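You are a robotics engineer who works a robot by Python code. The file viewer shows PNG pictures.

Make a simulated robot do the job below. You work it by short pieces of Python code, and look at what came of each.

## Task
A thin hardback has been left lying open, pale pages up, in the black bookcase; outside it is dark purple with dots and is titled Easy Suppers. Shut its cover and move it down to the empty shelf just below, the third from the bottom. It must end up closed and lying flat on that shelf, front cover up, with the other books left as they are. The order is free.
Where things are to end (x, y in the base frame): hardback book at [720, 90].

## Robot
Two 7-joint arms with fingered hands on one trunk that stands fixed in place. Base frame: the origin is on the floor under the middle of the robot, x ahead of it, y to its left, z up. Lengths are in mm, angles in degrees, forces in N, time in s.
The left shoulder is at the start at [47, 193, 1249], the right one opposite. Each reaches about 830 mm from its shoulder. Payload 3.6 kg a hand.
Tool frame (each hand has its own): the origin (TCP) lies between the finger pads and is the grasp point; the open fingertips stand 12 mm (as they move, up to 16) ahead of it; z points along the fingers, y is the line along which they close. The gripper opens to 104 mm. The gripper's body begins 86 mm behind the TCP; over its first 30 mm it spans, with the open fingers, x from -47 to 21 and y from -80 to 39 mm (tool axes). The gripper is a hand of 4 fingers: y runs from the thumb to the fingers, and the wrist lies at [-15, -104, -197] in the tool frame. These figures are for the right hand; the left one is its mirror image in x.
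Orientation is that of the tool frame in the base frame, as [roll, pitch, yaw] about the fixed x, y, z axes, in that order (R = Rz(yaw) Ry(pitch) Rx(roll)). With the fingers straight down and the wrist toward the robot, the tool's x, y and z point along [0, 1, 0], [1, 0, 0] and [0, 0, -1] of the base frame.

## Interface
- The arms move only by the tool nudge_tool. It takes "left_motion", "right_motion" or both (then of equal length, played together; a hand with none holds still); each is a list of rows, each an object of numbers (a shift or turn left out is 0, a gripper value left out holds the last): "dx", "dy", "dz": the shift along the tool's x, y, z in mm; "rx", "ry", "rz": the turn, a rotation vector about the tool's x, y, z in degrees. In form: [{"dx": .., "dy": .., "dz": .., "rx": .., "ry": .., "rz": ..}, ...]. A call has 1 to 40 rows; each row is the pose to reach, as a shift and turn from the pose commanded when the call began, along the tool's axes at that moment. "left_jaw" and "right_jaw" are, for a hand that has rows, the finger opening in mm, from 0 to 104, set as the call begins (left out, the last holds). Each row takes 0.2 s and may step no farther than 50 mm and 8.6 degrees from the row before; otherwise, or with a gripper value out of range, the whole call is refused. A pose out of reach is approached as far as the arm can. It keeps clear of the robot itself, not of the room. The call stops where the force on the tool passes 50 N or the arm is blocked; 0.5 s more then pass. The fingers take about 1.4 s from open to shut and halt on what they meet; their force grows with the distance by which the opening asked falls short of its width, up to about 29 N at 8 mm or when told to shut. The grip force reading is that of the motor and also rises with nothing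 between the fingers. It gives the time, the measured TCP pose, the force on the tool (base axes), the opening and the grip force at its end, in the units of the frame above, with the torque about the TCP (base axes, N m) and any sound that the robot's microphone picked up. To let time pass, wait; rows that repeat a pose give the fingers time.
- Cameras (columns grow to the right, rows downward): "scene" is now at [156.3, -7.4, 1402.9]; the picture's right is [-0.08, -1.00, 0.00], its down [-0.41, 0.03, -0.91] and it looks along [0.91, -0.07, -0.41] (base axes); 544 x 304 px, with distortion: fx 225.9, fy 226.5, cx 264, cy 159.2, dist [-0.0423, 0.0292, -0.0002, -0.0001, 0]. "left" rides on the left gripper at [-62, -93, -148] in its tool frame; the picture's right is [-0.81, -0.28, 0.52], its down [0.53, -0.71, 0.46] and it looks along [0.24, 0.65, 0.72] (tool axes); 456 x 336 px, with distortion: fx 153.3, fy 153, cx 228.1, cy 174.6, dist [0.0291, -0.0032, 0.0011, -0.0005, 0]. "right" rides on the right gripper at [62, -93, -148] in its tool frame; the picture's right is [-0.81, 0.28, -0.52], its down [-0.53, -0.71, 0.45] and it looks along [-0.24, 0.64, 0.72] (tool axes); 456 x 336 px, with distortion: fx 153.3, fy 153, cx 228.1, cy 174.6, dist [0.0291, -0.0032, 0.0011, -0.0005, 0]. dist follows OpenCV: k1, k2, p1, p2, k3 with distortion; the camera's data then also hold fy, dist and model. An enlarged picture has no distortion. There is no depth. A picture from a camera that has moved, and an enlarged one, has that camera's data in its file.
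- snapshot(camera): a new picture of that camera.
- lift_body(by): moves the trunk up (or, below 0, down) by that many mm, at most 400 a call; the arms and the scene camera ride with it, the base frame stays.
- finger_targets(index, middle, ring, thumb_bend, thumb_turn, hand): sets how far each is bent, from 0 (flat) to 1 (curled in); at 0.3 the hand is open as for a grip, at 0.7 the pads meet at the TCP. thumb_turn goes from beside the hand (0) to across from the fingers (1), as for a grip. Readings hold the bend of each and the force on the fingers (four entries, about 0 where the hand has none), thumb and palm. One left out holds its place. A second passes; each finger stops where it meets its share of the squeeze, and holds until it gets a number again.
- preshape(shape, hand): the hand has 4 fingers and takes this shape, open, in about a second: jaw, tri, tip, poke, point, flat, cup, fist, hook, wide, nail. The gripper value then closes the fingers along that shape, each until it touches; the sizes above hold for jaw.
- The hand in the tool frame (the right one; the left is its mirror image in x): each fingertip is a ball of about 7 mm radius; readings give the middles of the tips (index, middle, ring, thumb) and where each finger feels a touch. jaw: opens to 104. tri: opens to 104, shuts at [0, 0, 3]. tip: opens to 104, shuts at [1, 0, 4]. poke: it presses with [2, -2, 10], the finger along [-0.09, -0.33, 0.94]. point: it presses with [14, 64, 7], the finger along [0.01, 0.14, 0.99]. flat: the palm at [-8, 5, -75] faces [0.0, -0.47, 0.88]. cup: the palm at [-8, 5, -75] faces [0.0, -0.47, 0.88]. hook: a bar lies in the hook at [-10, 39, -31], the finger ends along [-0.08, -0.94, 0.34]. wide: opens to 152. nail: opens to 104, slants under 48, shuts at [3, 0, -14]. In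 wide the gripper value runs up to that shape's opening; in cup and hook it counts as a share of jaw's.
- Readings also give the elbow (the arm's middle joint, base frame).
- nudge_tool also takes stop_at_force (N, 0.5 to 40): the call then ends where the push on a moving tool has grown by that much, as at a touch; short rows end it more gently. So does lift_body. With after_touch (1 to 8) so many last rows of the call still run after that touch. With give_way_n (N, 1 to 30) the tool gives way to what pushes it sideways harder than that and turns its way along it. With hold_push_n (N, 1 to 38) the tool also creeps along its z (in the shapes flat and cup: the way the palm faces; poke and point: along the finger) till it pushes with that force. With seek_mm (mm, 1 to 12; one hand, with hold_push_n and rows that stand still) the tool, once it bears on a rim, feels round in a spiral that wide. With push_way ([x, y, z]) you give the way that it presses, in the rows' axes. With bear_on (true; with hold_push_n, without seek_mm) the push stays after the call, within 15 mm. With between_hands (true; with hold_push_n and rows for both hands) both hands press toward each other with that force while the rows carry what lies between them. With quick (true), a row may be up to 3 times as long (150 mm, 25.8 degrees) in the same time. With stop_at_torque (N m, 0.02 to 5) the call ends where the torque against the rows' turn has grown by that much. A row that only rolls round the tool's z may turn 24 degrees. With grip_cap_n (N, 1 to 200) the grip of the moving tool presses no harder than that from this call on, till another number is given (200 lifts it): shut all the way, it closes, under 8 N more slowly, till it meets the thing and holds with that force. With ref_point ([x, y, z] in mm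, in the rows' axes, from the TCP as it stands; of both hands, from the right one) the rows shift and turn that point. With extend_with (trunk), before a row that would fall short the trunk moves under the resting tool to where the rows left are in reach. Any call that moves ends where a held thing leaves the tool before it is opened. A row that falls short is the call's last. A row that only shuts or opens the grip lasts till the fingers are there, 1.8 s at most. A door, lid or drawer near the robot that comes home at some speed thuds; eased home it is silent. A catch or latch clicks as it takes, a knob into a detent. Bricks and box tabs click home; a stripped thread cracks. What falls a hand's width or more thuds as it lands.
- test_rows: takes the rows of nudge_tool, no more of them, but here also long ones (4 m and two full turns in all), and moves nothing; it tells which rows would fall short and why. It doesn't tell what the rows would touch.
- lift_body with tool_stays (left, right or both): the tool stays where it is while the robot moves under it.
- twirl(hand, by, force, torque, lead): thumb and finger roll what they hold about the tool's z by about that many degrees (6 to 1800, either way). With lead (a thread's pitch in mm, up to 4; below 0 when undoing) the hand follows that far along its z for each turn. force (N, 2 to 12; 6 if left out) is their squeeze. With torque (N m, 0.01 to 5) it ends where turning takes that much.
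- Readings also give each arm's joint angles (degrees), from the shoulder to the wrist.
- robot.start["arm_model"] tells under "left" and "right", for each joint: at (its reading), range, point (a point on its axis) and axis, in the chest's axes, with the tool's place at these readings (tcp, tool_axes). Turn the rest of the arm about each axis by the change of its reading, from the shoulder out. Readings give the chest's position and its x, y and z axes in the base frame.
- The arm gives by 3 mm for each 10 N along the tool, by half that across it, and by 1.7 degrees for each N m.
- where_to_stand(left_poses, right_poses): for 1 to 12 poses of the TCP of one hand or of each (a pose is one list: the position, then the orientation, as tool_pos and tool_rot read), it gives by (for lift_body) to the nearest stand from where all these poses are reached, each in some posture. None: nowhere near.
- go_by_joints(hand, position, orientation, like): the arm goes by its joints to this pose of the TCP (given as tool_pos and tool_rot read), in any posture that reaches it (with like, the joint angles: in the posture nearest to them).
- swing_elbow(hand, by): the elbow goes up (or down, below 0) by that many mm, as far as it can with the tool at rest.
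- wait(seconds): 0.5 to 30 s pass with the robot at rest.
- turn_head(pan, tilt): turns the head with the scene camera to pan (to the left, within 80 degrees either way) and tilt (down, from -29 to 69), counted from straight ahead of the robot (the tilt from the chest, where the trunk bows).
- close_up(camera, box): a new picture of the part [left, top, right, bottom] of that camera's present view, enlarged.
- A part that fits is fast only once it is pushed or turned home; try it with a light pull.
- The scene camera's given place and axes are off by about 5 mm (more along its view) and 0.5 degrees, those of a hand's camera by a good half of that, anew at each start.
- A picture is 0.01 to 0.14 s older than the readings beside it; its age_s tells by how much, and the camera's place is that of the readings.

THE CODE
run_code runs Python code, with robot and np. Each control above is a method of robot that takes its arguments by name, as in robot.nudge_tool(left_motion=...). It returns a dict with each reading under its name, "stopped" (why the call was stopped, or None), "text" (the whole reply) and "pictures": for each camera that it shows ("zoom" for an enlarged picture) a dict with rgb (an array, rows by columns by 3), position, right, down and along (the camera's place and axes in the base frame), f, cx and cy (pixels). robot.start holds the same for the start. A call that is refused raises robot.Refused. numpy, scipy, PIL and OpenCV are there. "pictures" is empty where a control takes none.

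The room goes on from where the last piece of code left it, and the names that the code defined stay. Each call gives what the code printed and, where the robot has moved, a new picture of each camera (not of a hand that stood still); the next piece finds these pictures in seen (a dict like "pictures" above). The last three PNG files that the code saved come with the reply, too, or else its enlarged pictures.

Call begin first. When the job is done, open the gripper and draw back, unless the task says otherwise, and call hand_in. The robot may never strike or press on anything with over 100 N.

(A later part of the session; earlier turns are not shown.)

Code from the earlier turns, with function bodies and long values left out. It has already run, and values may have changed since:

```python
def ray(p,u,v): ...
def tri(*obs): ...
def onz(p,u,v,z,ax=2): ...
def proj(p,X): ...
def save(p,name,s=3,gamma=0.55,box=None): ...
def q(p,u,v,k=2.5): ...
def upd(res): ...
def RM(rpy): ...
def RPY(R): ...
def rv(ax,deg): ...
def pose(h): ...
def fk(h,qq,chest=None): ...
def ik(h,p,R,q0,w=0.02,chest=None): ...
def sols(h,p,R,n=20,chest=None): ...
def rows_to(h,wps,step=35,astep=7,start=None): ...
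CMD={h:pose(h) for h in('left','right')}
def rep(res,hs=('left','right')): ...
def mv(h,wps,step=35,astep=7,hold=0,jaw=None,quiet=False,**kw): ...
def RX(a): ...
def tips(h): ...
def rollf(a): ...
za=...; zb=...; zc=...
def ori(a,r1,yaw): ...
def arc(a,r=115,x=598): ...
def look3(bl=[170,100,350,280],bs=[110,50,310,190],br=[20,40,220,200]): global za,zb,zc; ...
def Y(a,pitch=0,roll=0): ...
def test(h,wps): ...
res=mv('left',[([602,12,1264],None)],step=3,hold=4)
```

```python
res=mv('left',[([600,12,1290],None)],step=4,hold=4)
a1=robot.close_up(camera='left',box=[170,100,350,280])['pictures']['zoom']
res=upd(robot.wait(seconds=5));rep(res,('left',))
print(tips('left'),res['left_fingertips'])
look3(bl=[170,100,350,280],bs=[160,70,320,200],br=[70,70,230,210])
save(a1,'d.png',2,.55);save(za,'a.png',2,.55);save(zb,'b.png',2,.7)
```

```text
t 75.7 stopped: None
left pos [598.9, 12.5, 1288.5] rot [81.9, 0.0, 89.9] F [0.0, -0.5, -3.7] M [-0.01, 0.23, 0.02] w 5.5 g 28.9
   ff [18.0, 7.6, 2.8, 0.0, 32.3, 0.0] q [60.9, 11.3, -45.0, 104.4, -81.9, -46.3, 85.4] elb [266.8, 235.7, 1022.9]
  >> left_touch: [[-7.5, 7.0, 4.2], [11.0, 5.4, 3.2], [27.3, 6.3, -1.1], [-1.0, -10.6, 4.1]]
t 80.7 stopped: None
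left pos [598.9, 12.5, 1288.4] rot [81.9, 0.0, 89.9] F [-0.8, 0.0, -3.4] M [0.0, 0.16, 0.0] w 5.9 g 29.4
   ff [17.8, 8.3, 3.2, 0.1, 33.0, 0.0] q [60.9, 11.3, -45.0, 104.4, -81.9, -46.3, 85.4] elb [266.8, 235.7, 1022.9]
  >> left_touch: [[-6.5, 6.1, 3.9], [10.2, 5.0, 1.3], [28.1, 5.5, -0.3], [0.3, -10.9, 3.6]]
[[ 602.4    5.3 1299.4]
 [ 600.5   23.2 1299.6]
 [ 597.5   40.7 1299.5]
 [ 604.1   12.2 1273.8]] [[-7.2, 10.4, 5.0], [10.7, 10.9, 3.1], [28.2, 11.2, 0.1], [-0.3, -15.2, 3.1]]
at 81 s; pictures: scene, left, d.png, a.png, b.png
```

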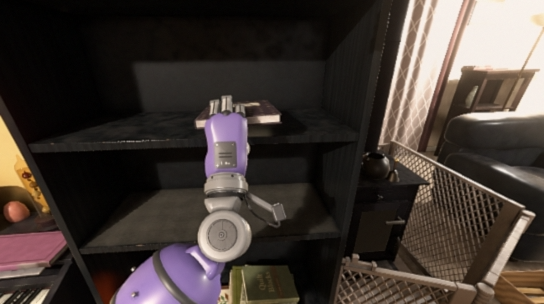

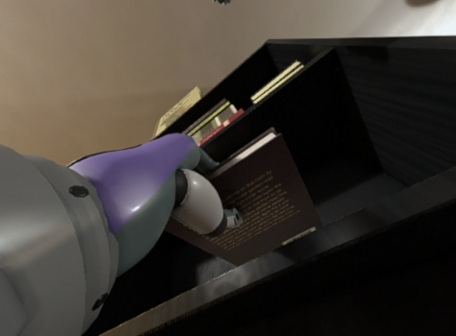

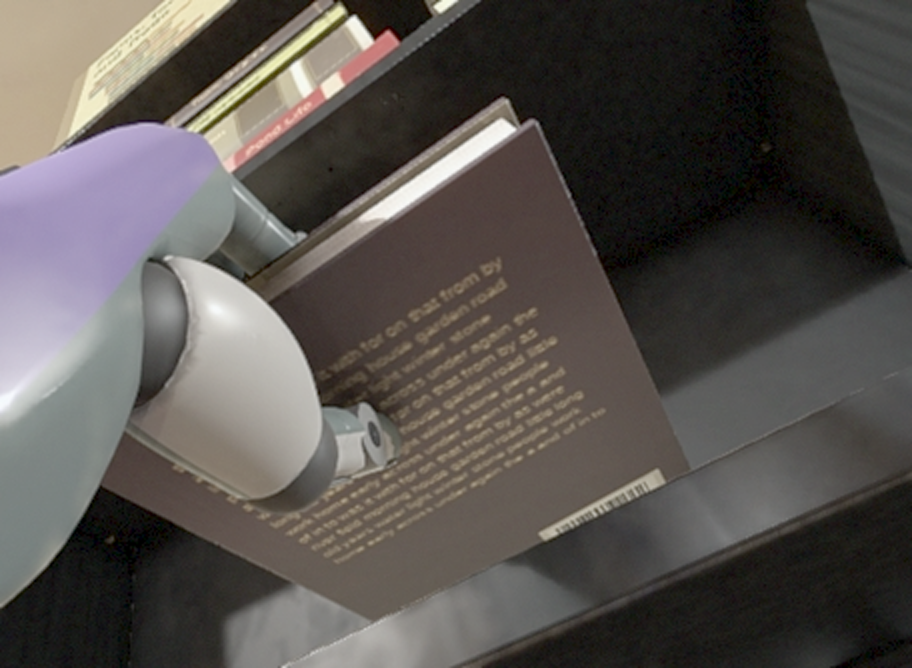

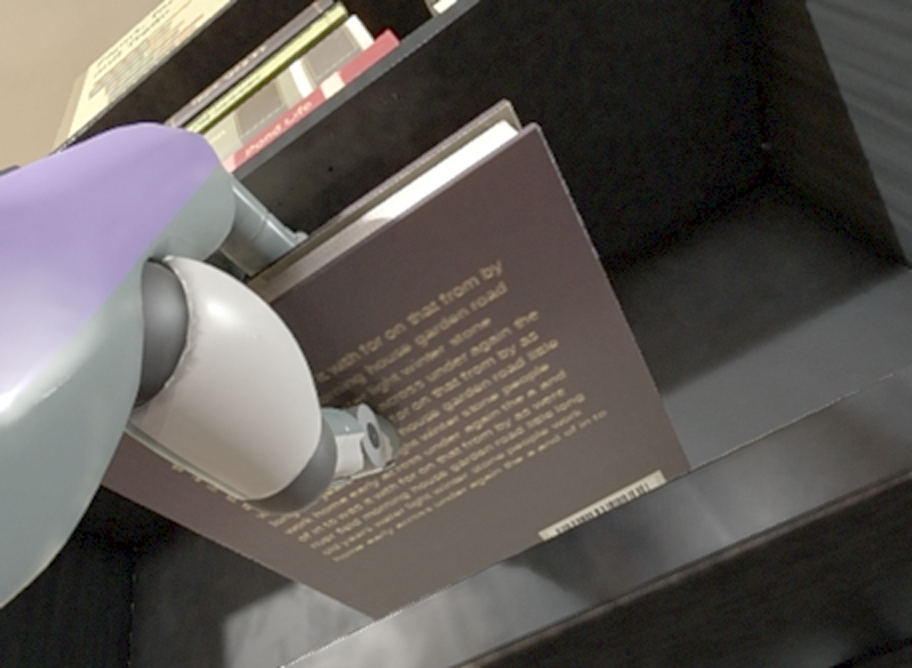

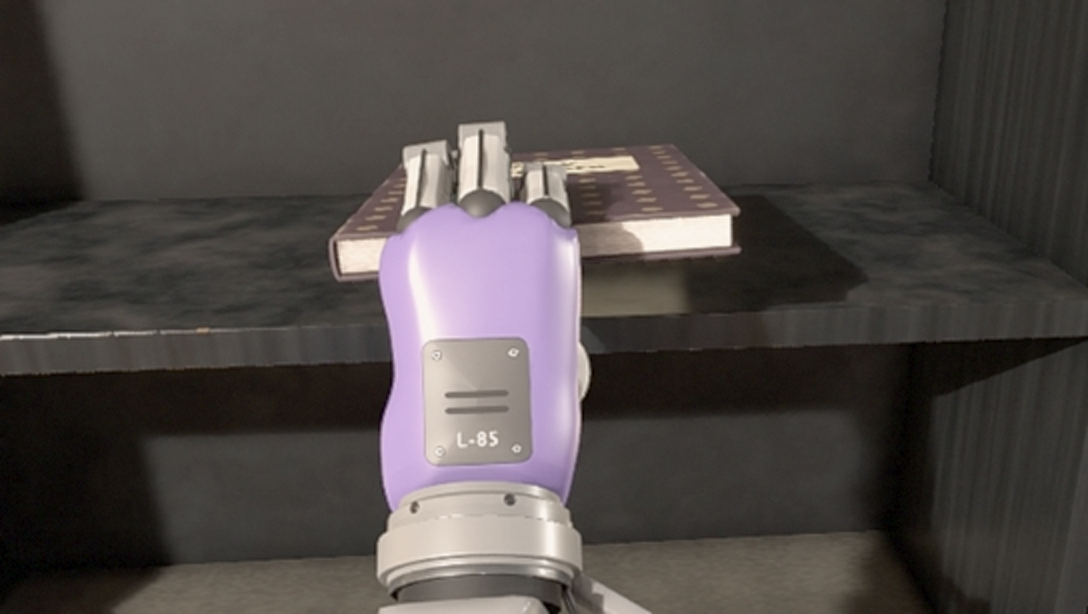

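```python
wp=[([560,30,1288],Y(-12,8,2)),([448,100,1285],Y(-55,8,2))]
full=wp+[([448,110,1130],None),([448,150,1015],None),([560,100,1010],Y(-12,8,2)),([602,94,1000],Y(0,8,2)),([602,94,965],None)]
n,t=test('left',full);print(t)
if 'every row' in t:
    res=mv('left',wp,step=9,astep=2.2,hold=2)
    print(res['left_fingertips'])
    look3(bl=[170,100,350,280],bs=[100,70,340,240],br=[20,100,220,270])
```

```text
every row is in reach
left fingertips at the last pose, as now bent (base frame): [[606.0, 86.0, 975.0], [603.0, 104.0, 976.0], [601.0, 121.0, 976.0], [607.0, 94.0, 950.0]]
t 86.8 stopped: None
left pos [448.2, 98.9, 1283.6] rot [81.9, -2.3, 34.9] F [0.0, 0.4, -4.1] M [0.17, 0.11, -0.01] w 5.8 g 29.2
   ff [18.4, 6.4, 4.8, 0.0, 33.3, 0.1] q [33.5, 15.3, 4.2, 124.4, -54.5, 33.8, 108.8] elb [146.7, 279.2, 960.7]
  >> left_touch: [[-6.4, 6.0, 4.1], [10.9, 5.1, 1.5], [28.8, 4.3, 0.8], [-0.2, -12.0, 4.0]]
[[-7.2, 10.4, 5.0], [11.7, 9.7, 3.3], [28.3, 9.5, 0.9], [0.2, -16.4, 3.0]]
at 87 s; pictures: scene, left, a.png, b.png, c.png
```

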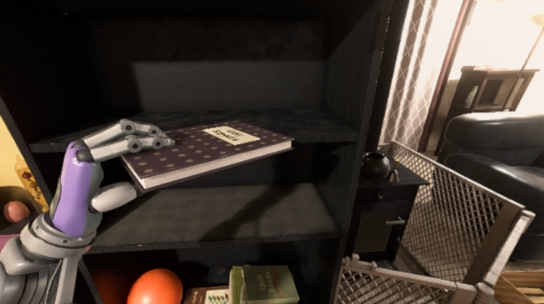

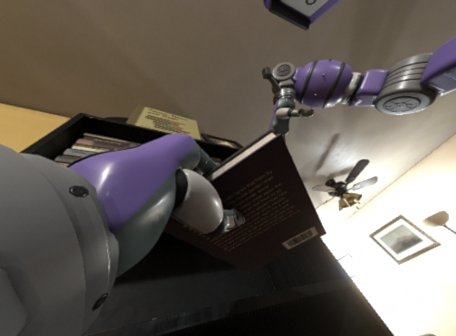

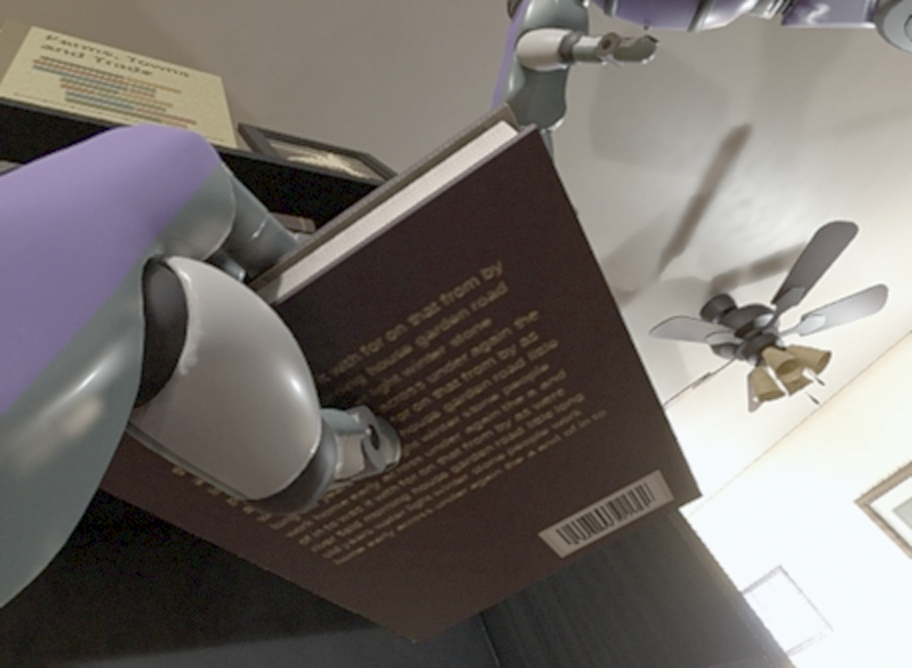

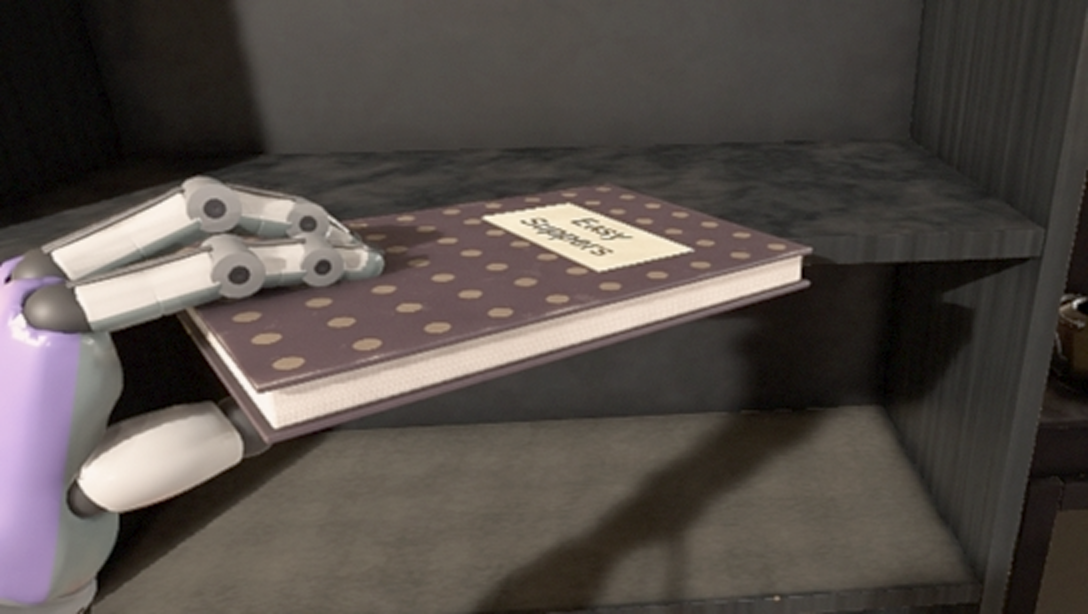

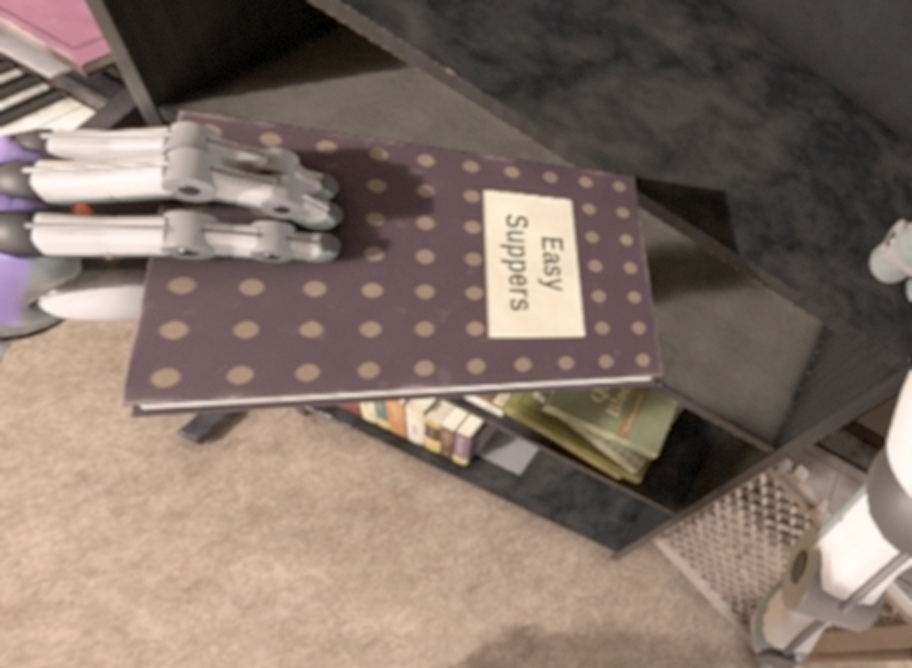

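```python
FL=tri(q(zb,611,185,2),q(zc,635,176,2));FR=tri(q(zb,812,249,2),q(zc,661,372,2));NR=tri(q(zb,258,388,2),q(zc,126,401,2))
print(FL,FR,NR)
print('bottom',tri(q(zb,271,443,2),q(za,537,126,2)),tri(q(zb,809,286,2),q(za,702,495,2)))
p,R=pose('left')
ex=FR[0]-NR[0];ey=FL[0]-FR[0];nn=np.cross(ex,ey);nn/=np.linalg.norm(nn);print('normal',nn*100,'len',np.linalg.norm(ex),np.linalg.norm(ey))
print('in tool',[R.T@(c[0]-p) for c in(FL,FR,NR)])
if FL[0][0]<606:
    res=mv('left',[([446,110,1130],None),([446,150,1025],None)],step=10,hold=2)
    print(res['left_fingertips'])
    res=upd(robot.turn_head(pan=5,tilt=38))
    look3(bl=[170,100,350,280],bs=[150,100,390,280],br=[20,100,220,270])
```

```text
(array([ 596.2,   12.1, 1284.9]), array([1.8, 1.8])) (array([ 476.6,  -74.3, 1287.1]), array([3., 3.])) (array([ 353.4,   96.4, 1295.7]), array([0.9, 0.9]))
bottom (array([ 351.3,   92.7, 1278.1]), array([2.6, 2.6])) (array([ 481. ,  -79.8, 1265.4]), array([2.9, 2.9]))
normal [ 3.6 -2.4 99.9] len 210.7557604998123 147.56158096200735
in tool [array([ 71.7, -23.5, 154.1]), array([-75.6, -15.8, 157.7]), array([-78.6,  22.4, -49.6])]
t 92.9 stopped: None
left pos [445.7, 150.9, 1024.0] rot [81.9, -2.1, 35.1] F [-0.5, -0.6, -4.6] M [0.15, 0.12, 0.01] w 5.7 g 28.9
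   ff [18.4, 6.0, 4.8, 0.0, 32.9, 0.0] q [20.0, 14.3, 5.0, 84.7, -26.5, 74.6, 64.5] elb [76.4, 273.0, 942.6]
  >> left_touch: [[-7.2, 6.3, 3.9], [9.9, 4.7, 1.2], [28.6, 4.8, -0.8], [-0.5, -12.1, 3.9]]
[[-7.2, 10.4, 5.0], [10.7, 9.8, 2.9], [29.1, 9.6, -0.3], [0.2, -16.4, 3.0]]
at 94 s; pictures: scene, left, a.png, b.png, c.png
```

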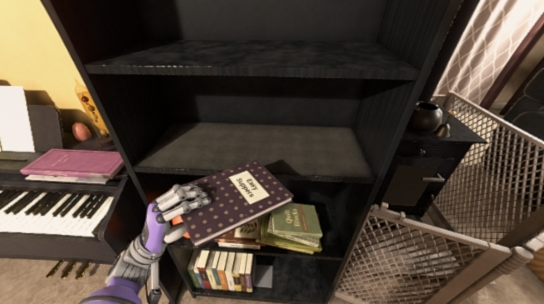

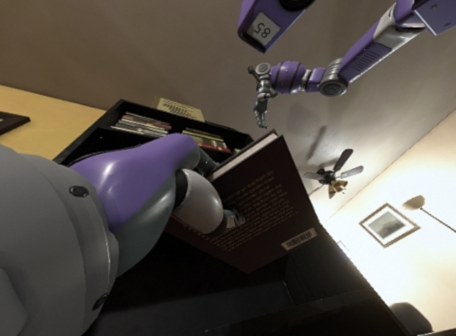

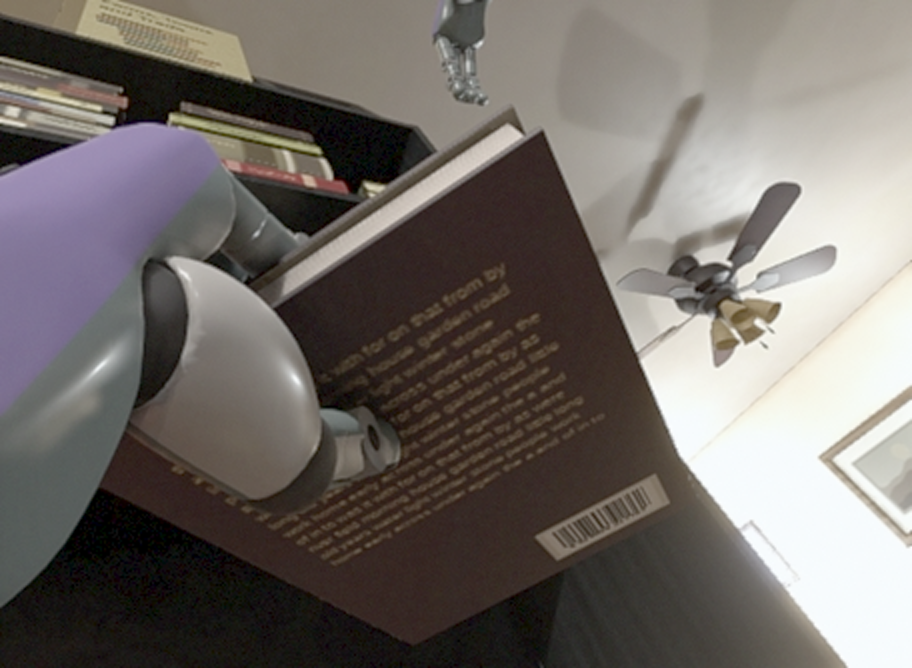

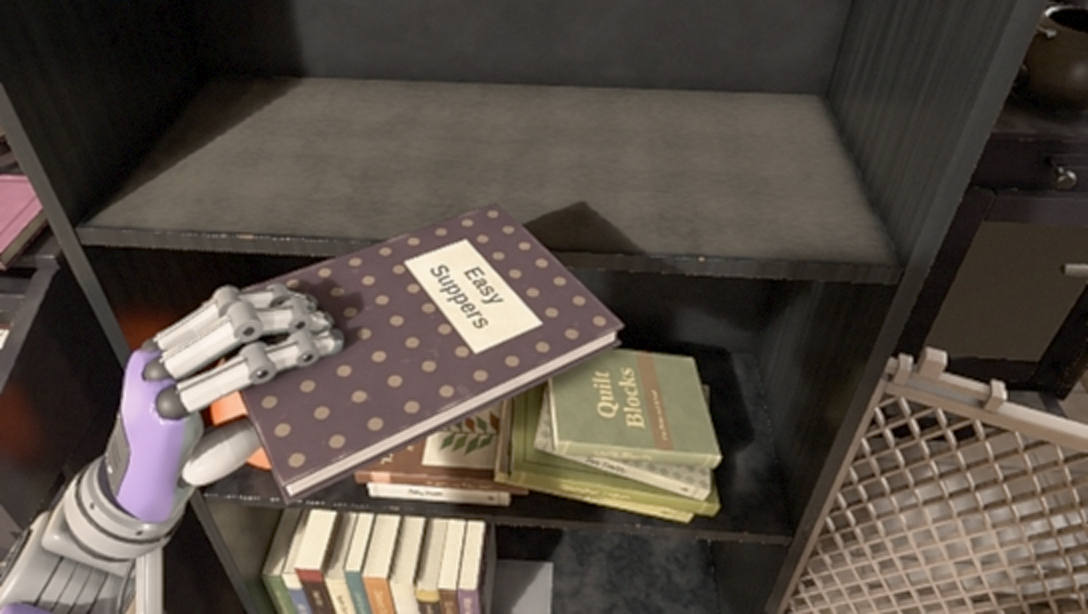

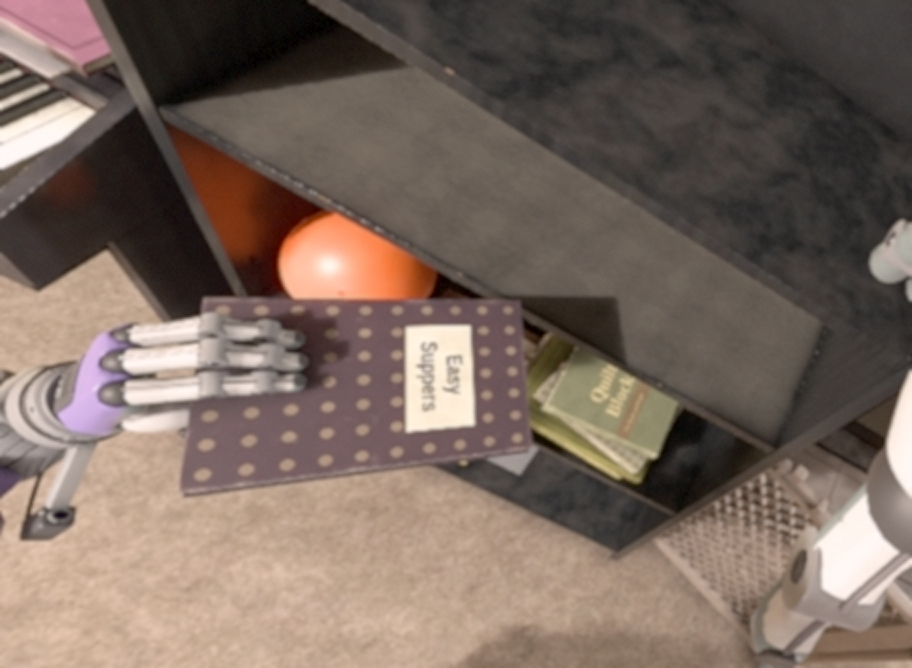

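```python
for uv in [(78,225),(700,258),(900,264)]: print(onz(*q(zb,*uv,2),622,0))
print(tri(q(zb,78,225,2),q(zc,160,106,2)),tri(q(zb,900,264,2),q(zc,778,447,2)))
sc=seen['scene']
print('upper edge',onz(sc,250,68,622,0))
for uv in [(205,78),(826,95)]: print('back',onz(*q(zb,*uv,2),958))
res=mv('left',[([555,105,1015],Y(-12,10,2)),([598,93,1002],Y(0,10,2))],step=9,astep=2.2,hold=2)
print(res['left_fingertips'])
look3(bl=[170,100,350,280],bs=[180,100,340,220],br=[50,100,210,240])
```

```text
[622.  432.1 958.5]
[622.  -95.3 961.3]
[ 622.  -250.9  967. ]
(array([623.4, 436.7, 957.6]), array([2.9, 2.9])) (array([ 617.6, -246.8,  971.5]), array([1.5, 1.5]))
upper edge [ 622.    76.7 1241.9]
back [883.4 431.5 958. ]
back [ 904.6 -258.3  958. ]
t 99.9 stopped: None
left pos [598.4, 92.2, 1000.6] rot [79.9, -2.1, 90.3] F [0.4, -0.5, -3.5] M [0.0, 0.21, -0.01] w 5.7 g 28.7
   ff [19.0, 5.0, 4.4, 0.0, 32.1, 0.0] q [34.0, -4.6, -9.2, 64.4, 4.6, 58.9, -12.9] elb [149.9, 162.1, 949.6]
  >> left_touch: [[-7.3, 5.8, 3.3], [10.1, 5.3, 1.1], [27.0, 4.6, -1.1], [0.4, -13.0, 3.7]]
[[-7.6, 8.2, 5.3], [10.7, 9.8, 2.9], [28.0, 9.6, 0.2], [-1.1, -16.0, 3.5]]
at 100 s; pictures: scene, left, a.png, b.png, c.png
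```

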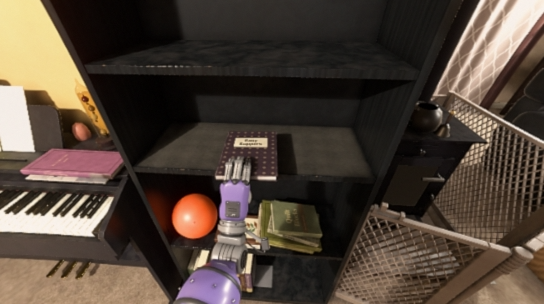

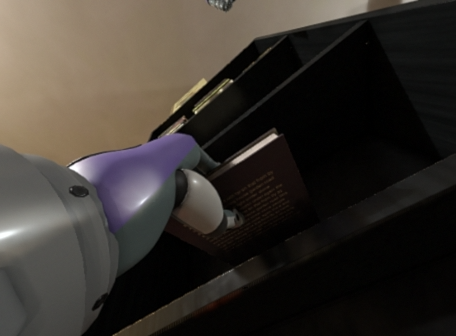

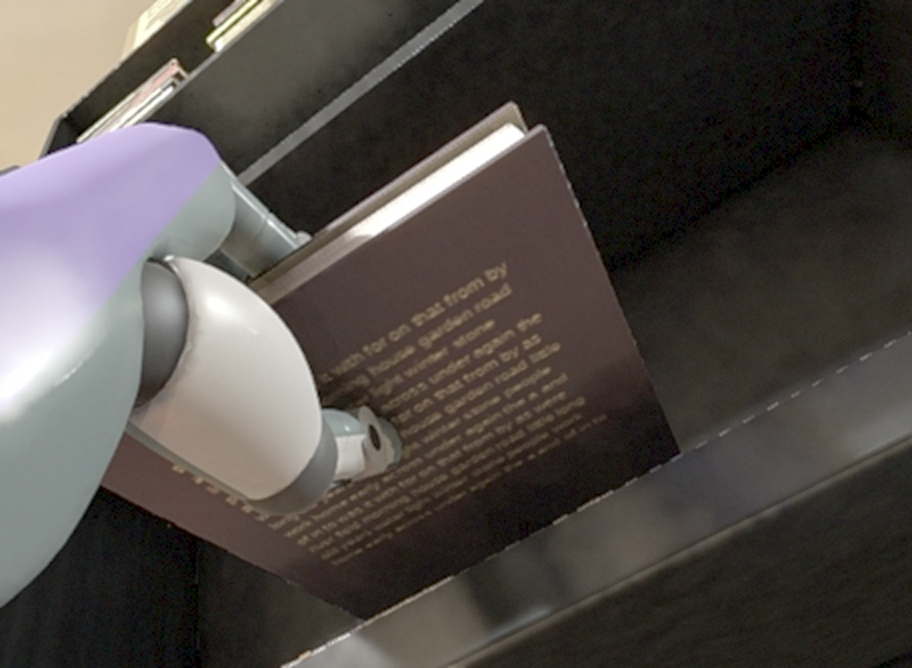

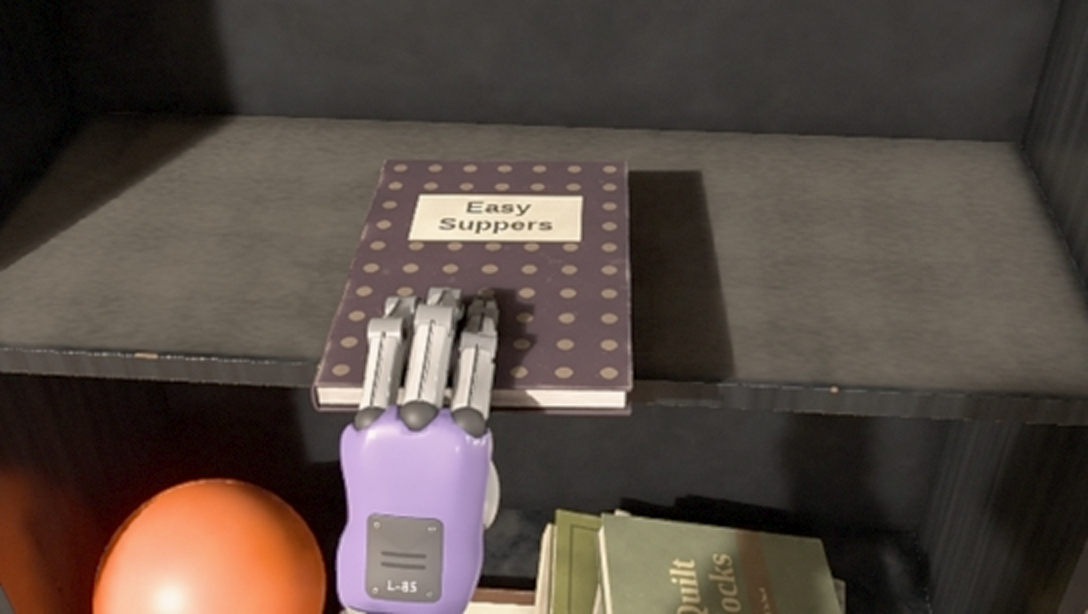

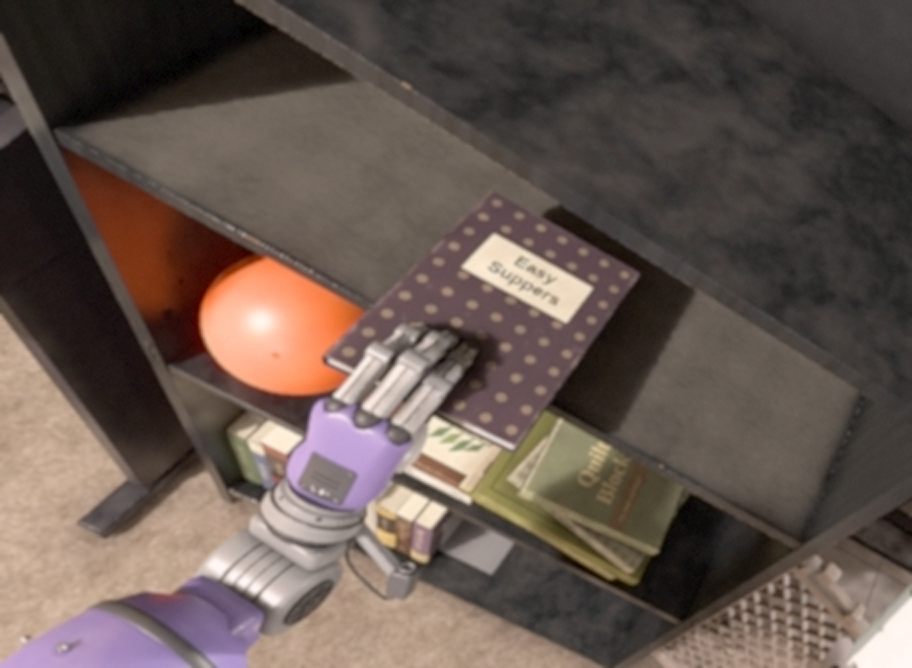

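```python
res=mv('left',[([601,93,980],None)],step=4,stop_at_force=3)
if not res['stopped']:
    res=mv('left',[([601,93,955],None)],step=1.5,stop_at_force=3)
res=upd(robot.wait(seconds=1));rep(res,('left',))
print(tips('left'))
look3(bl=[170,100,350,280],bs=[180,100,340,220],br=[50,100,210,240])
```

```text
t 101.6 stopped: None
left pos [601.5, 91.7, 978.6] rot [79.9, -2.0, 90.3] F [0.4, 0.5, -3.8] M [-0.01, 0.24, 0.01] w 5.7 g 29.1
   ff [19.4, 5.5, 3.7, 0.0, 32.3, 0.0] q [37.2, -2.3, -14.3, 55.8, 10.9, 65.3, -15.4] elb [164.4, 172.8, 957.9]
  >> left_touch: [[-6.5, 6.0, 3.8], [11.4, 5.3, 3.5], [28.0, 5.1, -1.4], [-0.5, -12.1, 3.3]]
t 104.8 stopped: stopped in row 14 (left hand): the force on the tool changed by as much as was asked; the commanded pose now lies on the row's line, as far along as the tool got
left pos [599.6, 92.6, 961.2] rot [79.8, -2.1, 90.2] F [-0.4, -0.1, -2.2] M [0.04, 0.11, 0.01] w 5.2 g 29.0
   ff [18.7, 5.7, 3.7, 0.0, 30.2, 0.1] q [39.4, -0.8, -18.7, 49.5, 15.7, 70.2, -16.8] elb [176.9, 177.9, 957.5]
  >> left_touch: [[-5.2, 5.2, 3.7], [11.0, 5.1, 3.1], [27.3, 4.8, -0.8], [-0.6, -11.7, 4.7]]
t 105.8 stopped: None
left pos [599.6, 92.7, 961.3] rot [79.8, -2.1, 90.2] F [0.7, 0.5, -2.5] M [0.08, 0.12, -0.01] w 5.3 g 28.7
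   ff [18.7, 5.5, 3.7, 0.1, 30.9, 0.0] q [39.4, -0.8, -18.7, 49.5, 15.7, 70.2, -16.8] elb [176.9, 177.9, 957.5]
  >> left_touch: [[-6.6, 5.0, 4.5], [10.9, 6.0, 3.2], [28.1, 5.2, -1.1], [0.7, -13.0, 4.1]]
[[603.5  86.2 971.3]
 [600.5 103.1 972.1]
 [597.3 119.8 971.7]
 [605.2  93.6 945.7]]
at 106 s; pictures: scene, left, a.png, b.png, c.png
```

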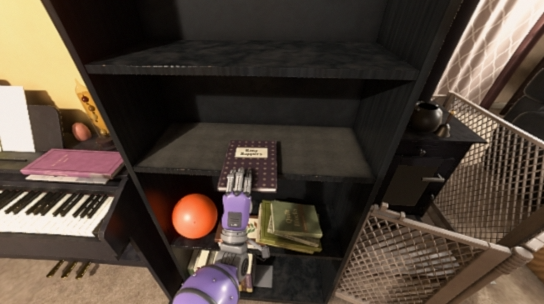

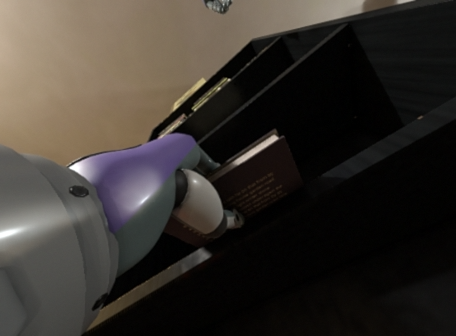

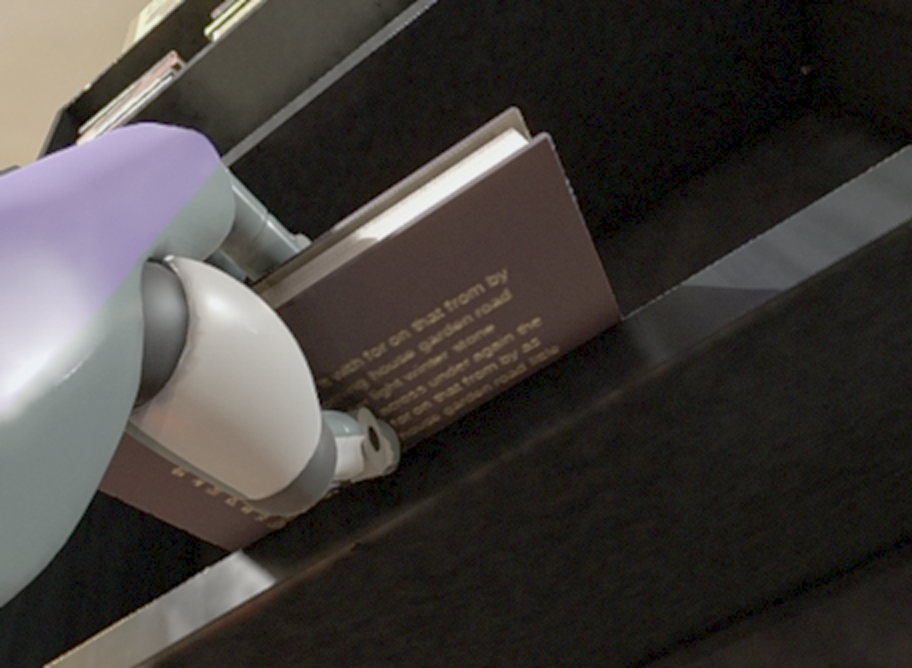

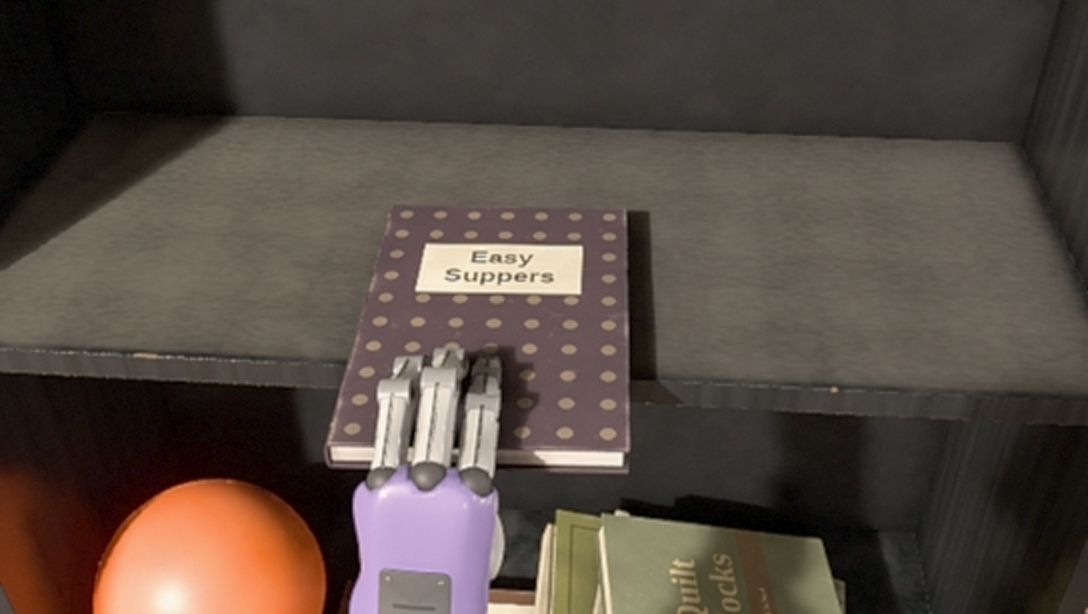

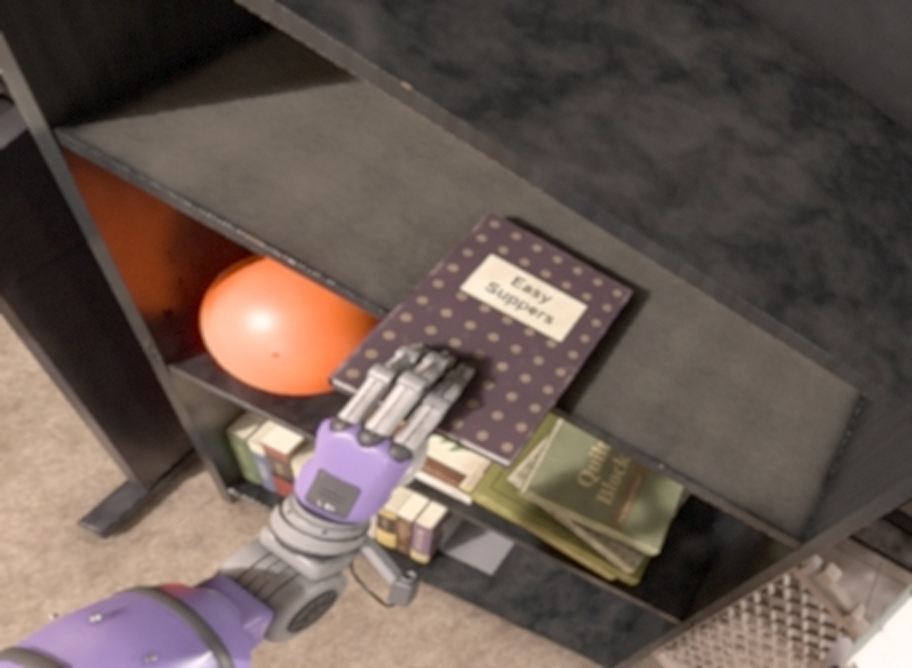

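```python
p,R=CMD['left']
res=mv('left',[([600.5,92.7,960.3],None)],hold=3,grip_cap_n=8)
res=mv('left',[([600.5,92.7,960.3],None)],jaw=40,hold=5)
res=mv('left',[([562,90,962],Y(0,0,0))],step=4,astep=1.2,hold=1,stop_at_force=3)
print(tips('left'))
look3(bl=[170,100,350,280],bs=[180,100,340,220],br=[50,100,210,240])
```

```text
t 107.1 stopped: None
left pos [600.6, 92.3, 962.1] rot [79.7, -2.0, 90.3] F [0.0, 0.6, -1.2] M [0.01, 0.07, -0.01] w 7.6 g 8.6
   ff [7.5, 1.1, 0.9, 0.1, 10.1, 0.0] q [39.9, -1.0, -18.7, 48.6, 15.7, 70.8, -16.6] elb [178.8, 177.0, 960.4]
  >> left_touch: [[-6.1, 4.8, 3.3], [10.2, 5.3, 2.2], [26.2, 5.0, 0.1], [-0.1, -11.5, 5.1]]
t 109.4 stopped: None
left pos [600.2, 92.3, 961.7] rot [79.9, -1.9, 90.2] F [-0.7, 1.2, 1.2] M [-0.01, -0.02, 0.02] w 40.3 g 0.1
   ff [0.1, 0.0, 0.1, 0.0, 0.0, 0.0] q [39.6, -1.0, -18.7, 49.0, 15.8, 70.3, -16.7] elb [178.5, 176.3, 957.5]
t 111.8 stopped: None
left pos [563.8, 88.6, 964.4] rot [90.3, 0.0, 90.0] F [0.1, -0.4, 0.3] M [0.02, 0.0, -0.02] w 40.3 g 0.1
   ff [0.1, 0.1, 0.0, 0.0, 0.0, 0.0] q [24.2, -0.2, -16.6, 77.0, 18.7, 48.5, -22.1] elb [97.1, 178.4, 937.6]
[[568.   82.1 991.3]
 [567.3  99.4 990.4]
 [563.9 116.4 991.2]
 [566.1  88.1 937. ]]
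at 112 s; pictures: scene, left, a.png, b.png, c.png
```

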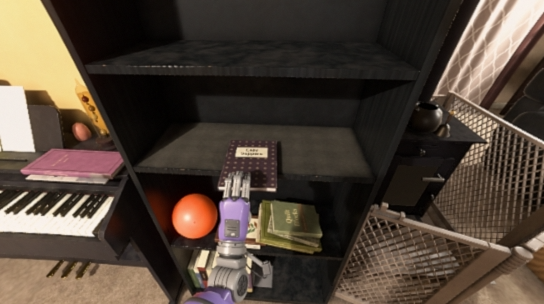

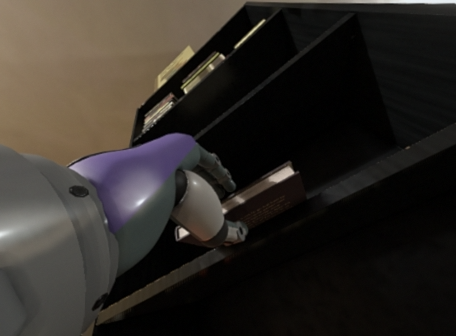

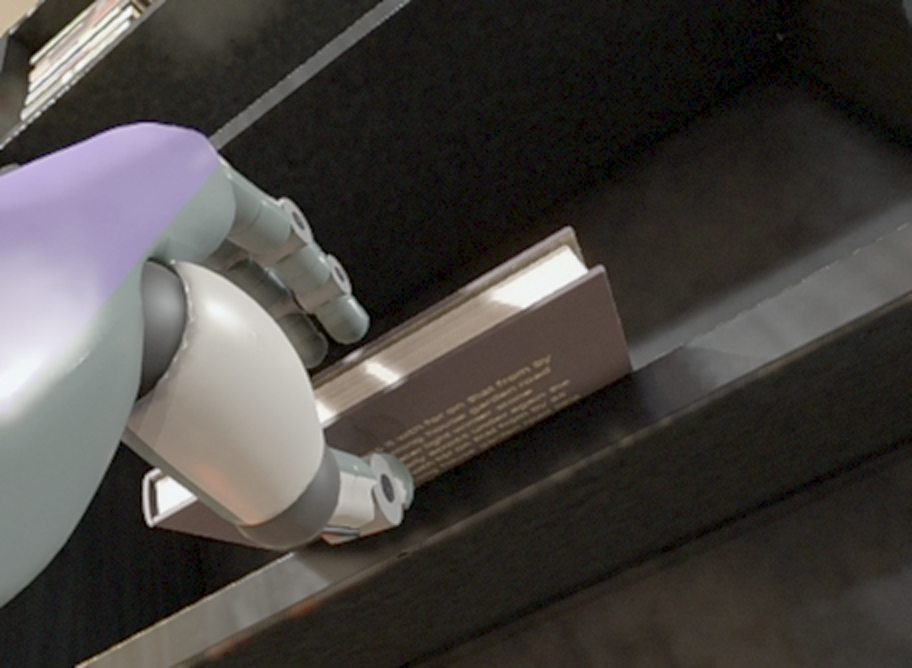

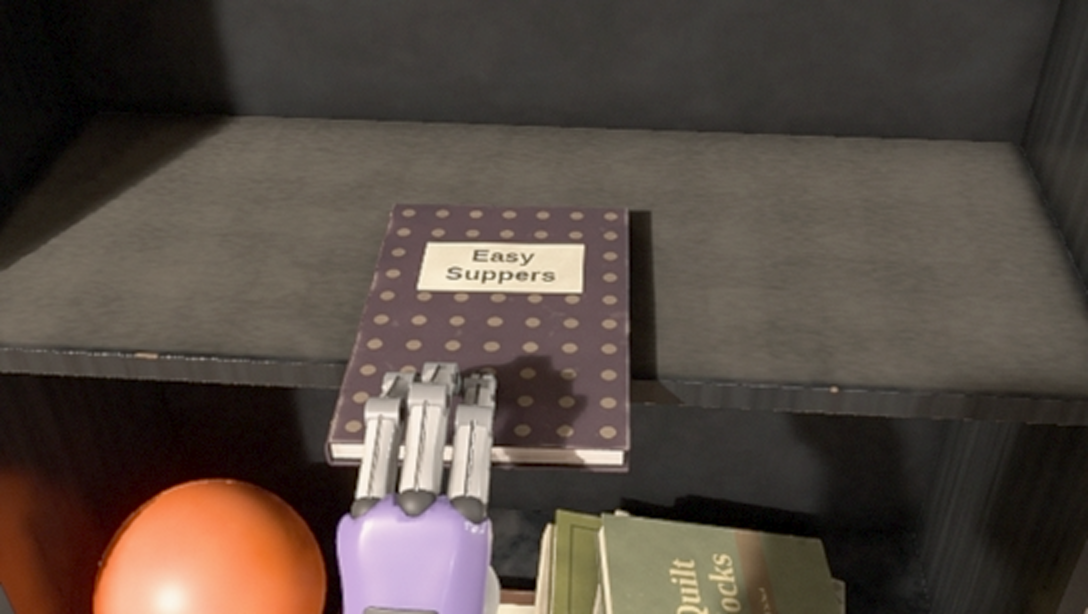

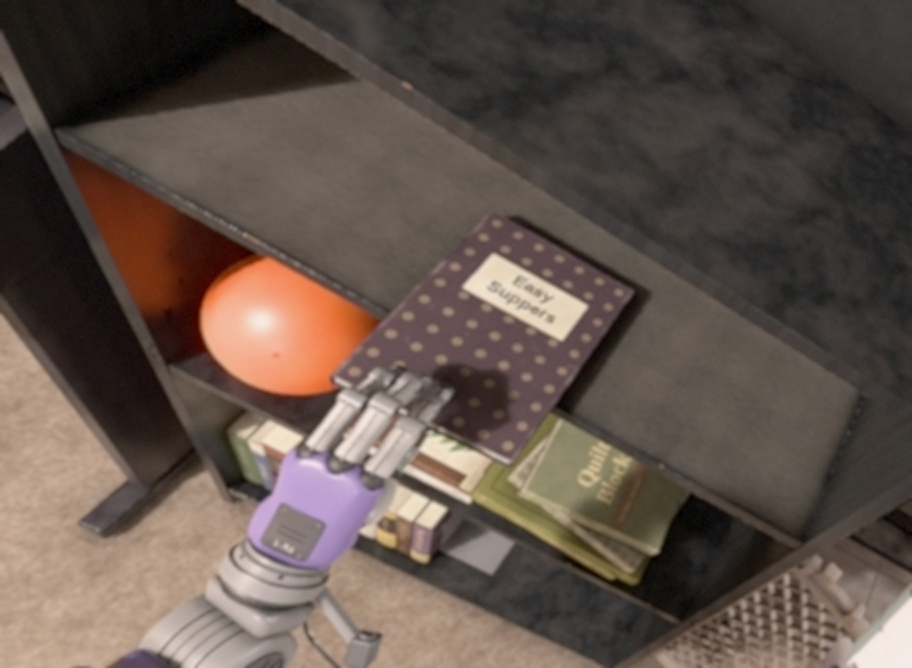

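```python
cs=[onz(*q(zb,*uv,2),969) for uv in [(393,204),(628,208),(630,449),(329,444)]];print(np.array(cs),np.mean(cs,0))
res=mv('left',[([561,90,961],None)],hold=1,quiet=True)
res=mv('left',[([561,90,961],None)],jaw=0,hold=6,grip_cap_n=8)
res=mv('left',[([604,92,961.5],None)],step=3,hold=1,stop_at_force=8)
print(tips('left'))
res=mv('left',[(CMD['left'][0],None)],jaw=40,hold=5)
res=mv('left',[([560,88,961],None)],step=6,hold=1,stop_at_force=4)
look3(bl=[170,100,350,280],bs=[180,100,340,220],br=[50,100,210,240])
```

```text
[[768.7 172.6 969. ]
 [777.   20.5 969. ]
 [559.4  10.3 969. ]
 [550.  159.9 969. ]] [663.8  90.8 969. ]
t 115.0 stopped: None
left pos [562.2, 89.9, 962.7] rot [90.2, -0.1, 90.1] F [-1.1, -0.2, 1.1] M [0.1, 0.02, -0.01] w 11.7 g 7.7
   ff [4.2, 2.3, 3.0, 0.0, 8.4, 0.0] q [24.0, -0.2, -16.7, 76.8, 18.6, 48.8, -22.1] elb [96.8, 183.1, 937.0]
  >> left_touch: [[-6.3, 4.4, 4.8], [11.1, 5.6, 3.7], [27.8, 5.3, 1.3], [-0.2, -12.0, 3.5]]
t 118.4 stopped: None
left pos [604.8, 91.9, 962.6] rot [90.3, -0.2, 90.2] F [-1.0, 0.0, 0.2] M [0.06, -0.01, 0.01] w 11.7 g 8.5
   ff [4.4, 2.3, 2.7, 0.1, 8.7, 0.1] q [32.2, -0.8, -16.2, 66.6, 18.7, 50.5, -20.0] elb [142.8, 181.3, 945.9]
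  >> left_touch: [[-6.2, 4.7, 4.1], [11.4, 5.1, 4.3], [28.8, 5.1, 0.6], [-0.8, -12.4, 3.0]]
[[608.5  86.1 972.2]
 [608.9 102.5 972.6]
 [606.2 119.4 973.2]
 [608.   92.6 944.7]]
t 120.8 stopped: None
left pos [605.2, 91.8, 962.6] rot [90.3, 0.0, 89.9] F [0.0, 0.0, 0.2] M [0.0, 0.01, 0.03] w 37.8 g 0.0
   ff [0.0, 0.0, 0.1, 0.1, 0.0, 0.1] q [32.3, -0.9, -16.2, 66.6, 18.8, 50.5, -20.0] elb [142.8, 181.3, 945.9]
t 123.0 stopped: None
left pos [561.2, 86.7, 962.2] rot [90.3, 0.0, 90.1] F [-0.4, 0.9, 0.3] M [0.0, 0.02, -0.02] w 37.8 g 0.1
   ff [0.1, 0.0, 0.0, 0.0, 0.0, 0.0] q [23.9, -0.7, -16.6, 76.7, 18.1, 48.8, -22.0] elb [93.3, 177.4, 933.3]
at 123 s; pictures: scene, left, a.png, b.png, c.png
```

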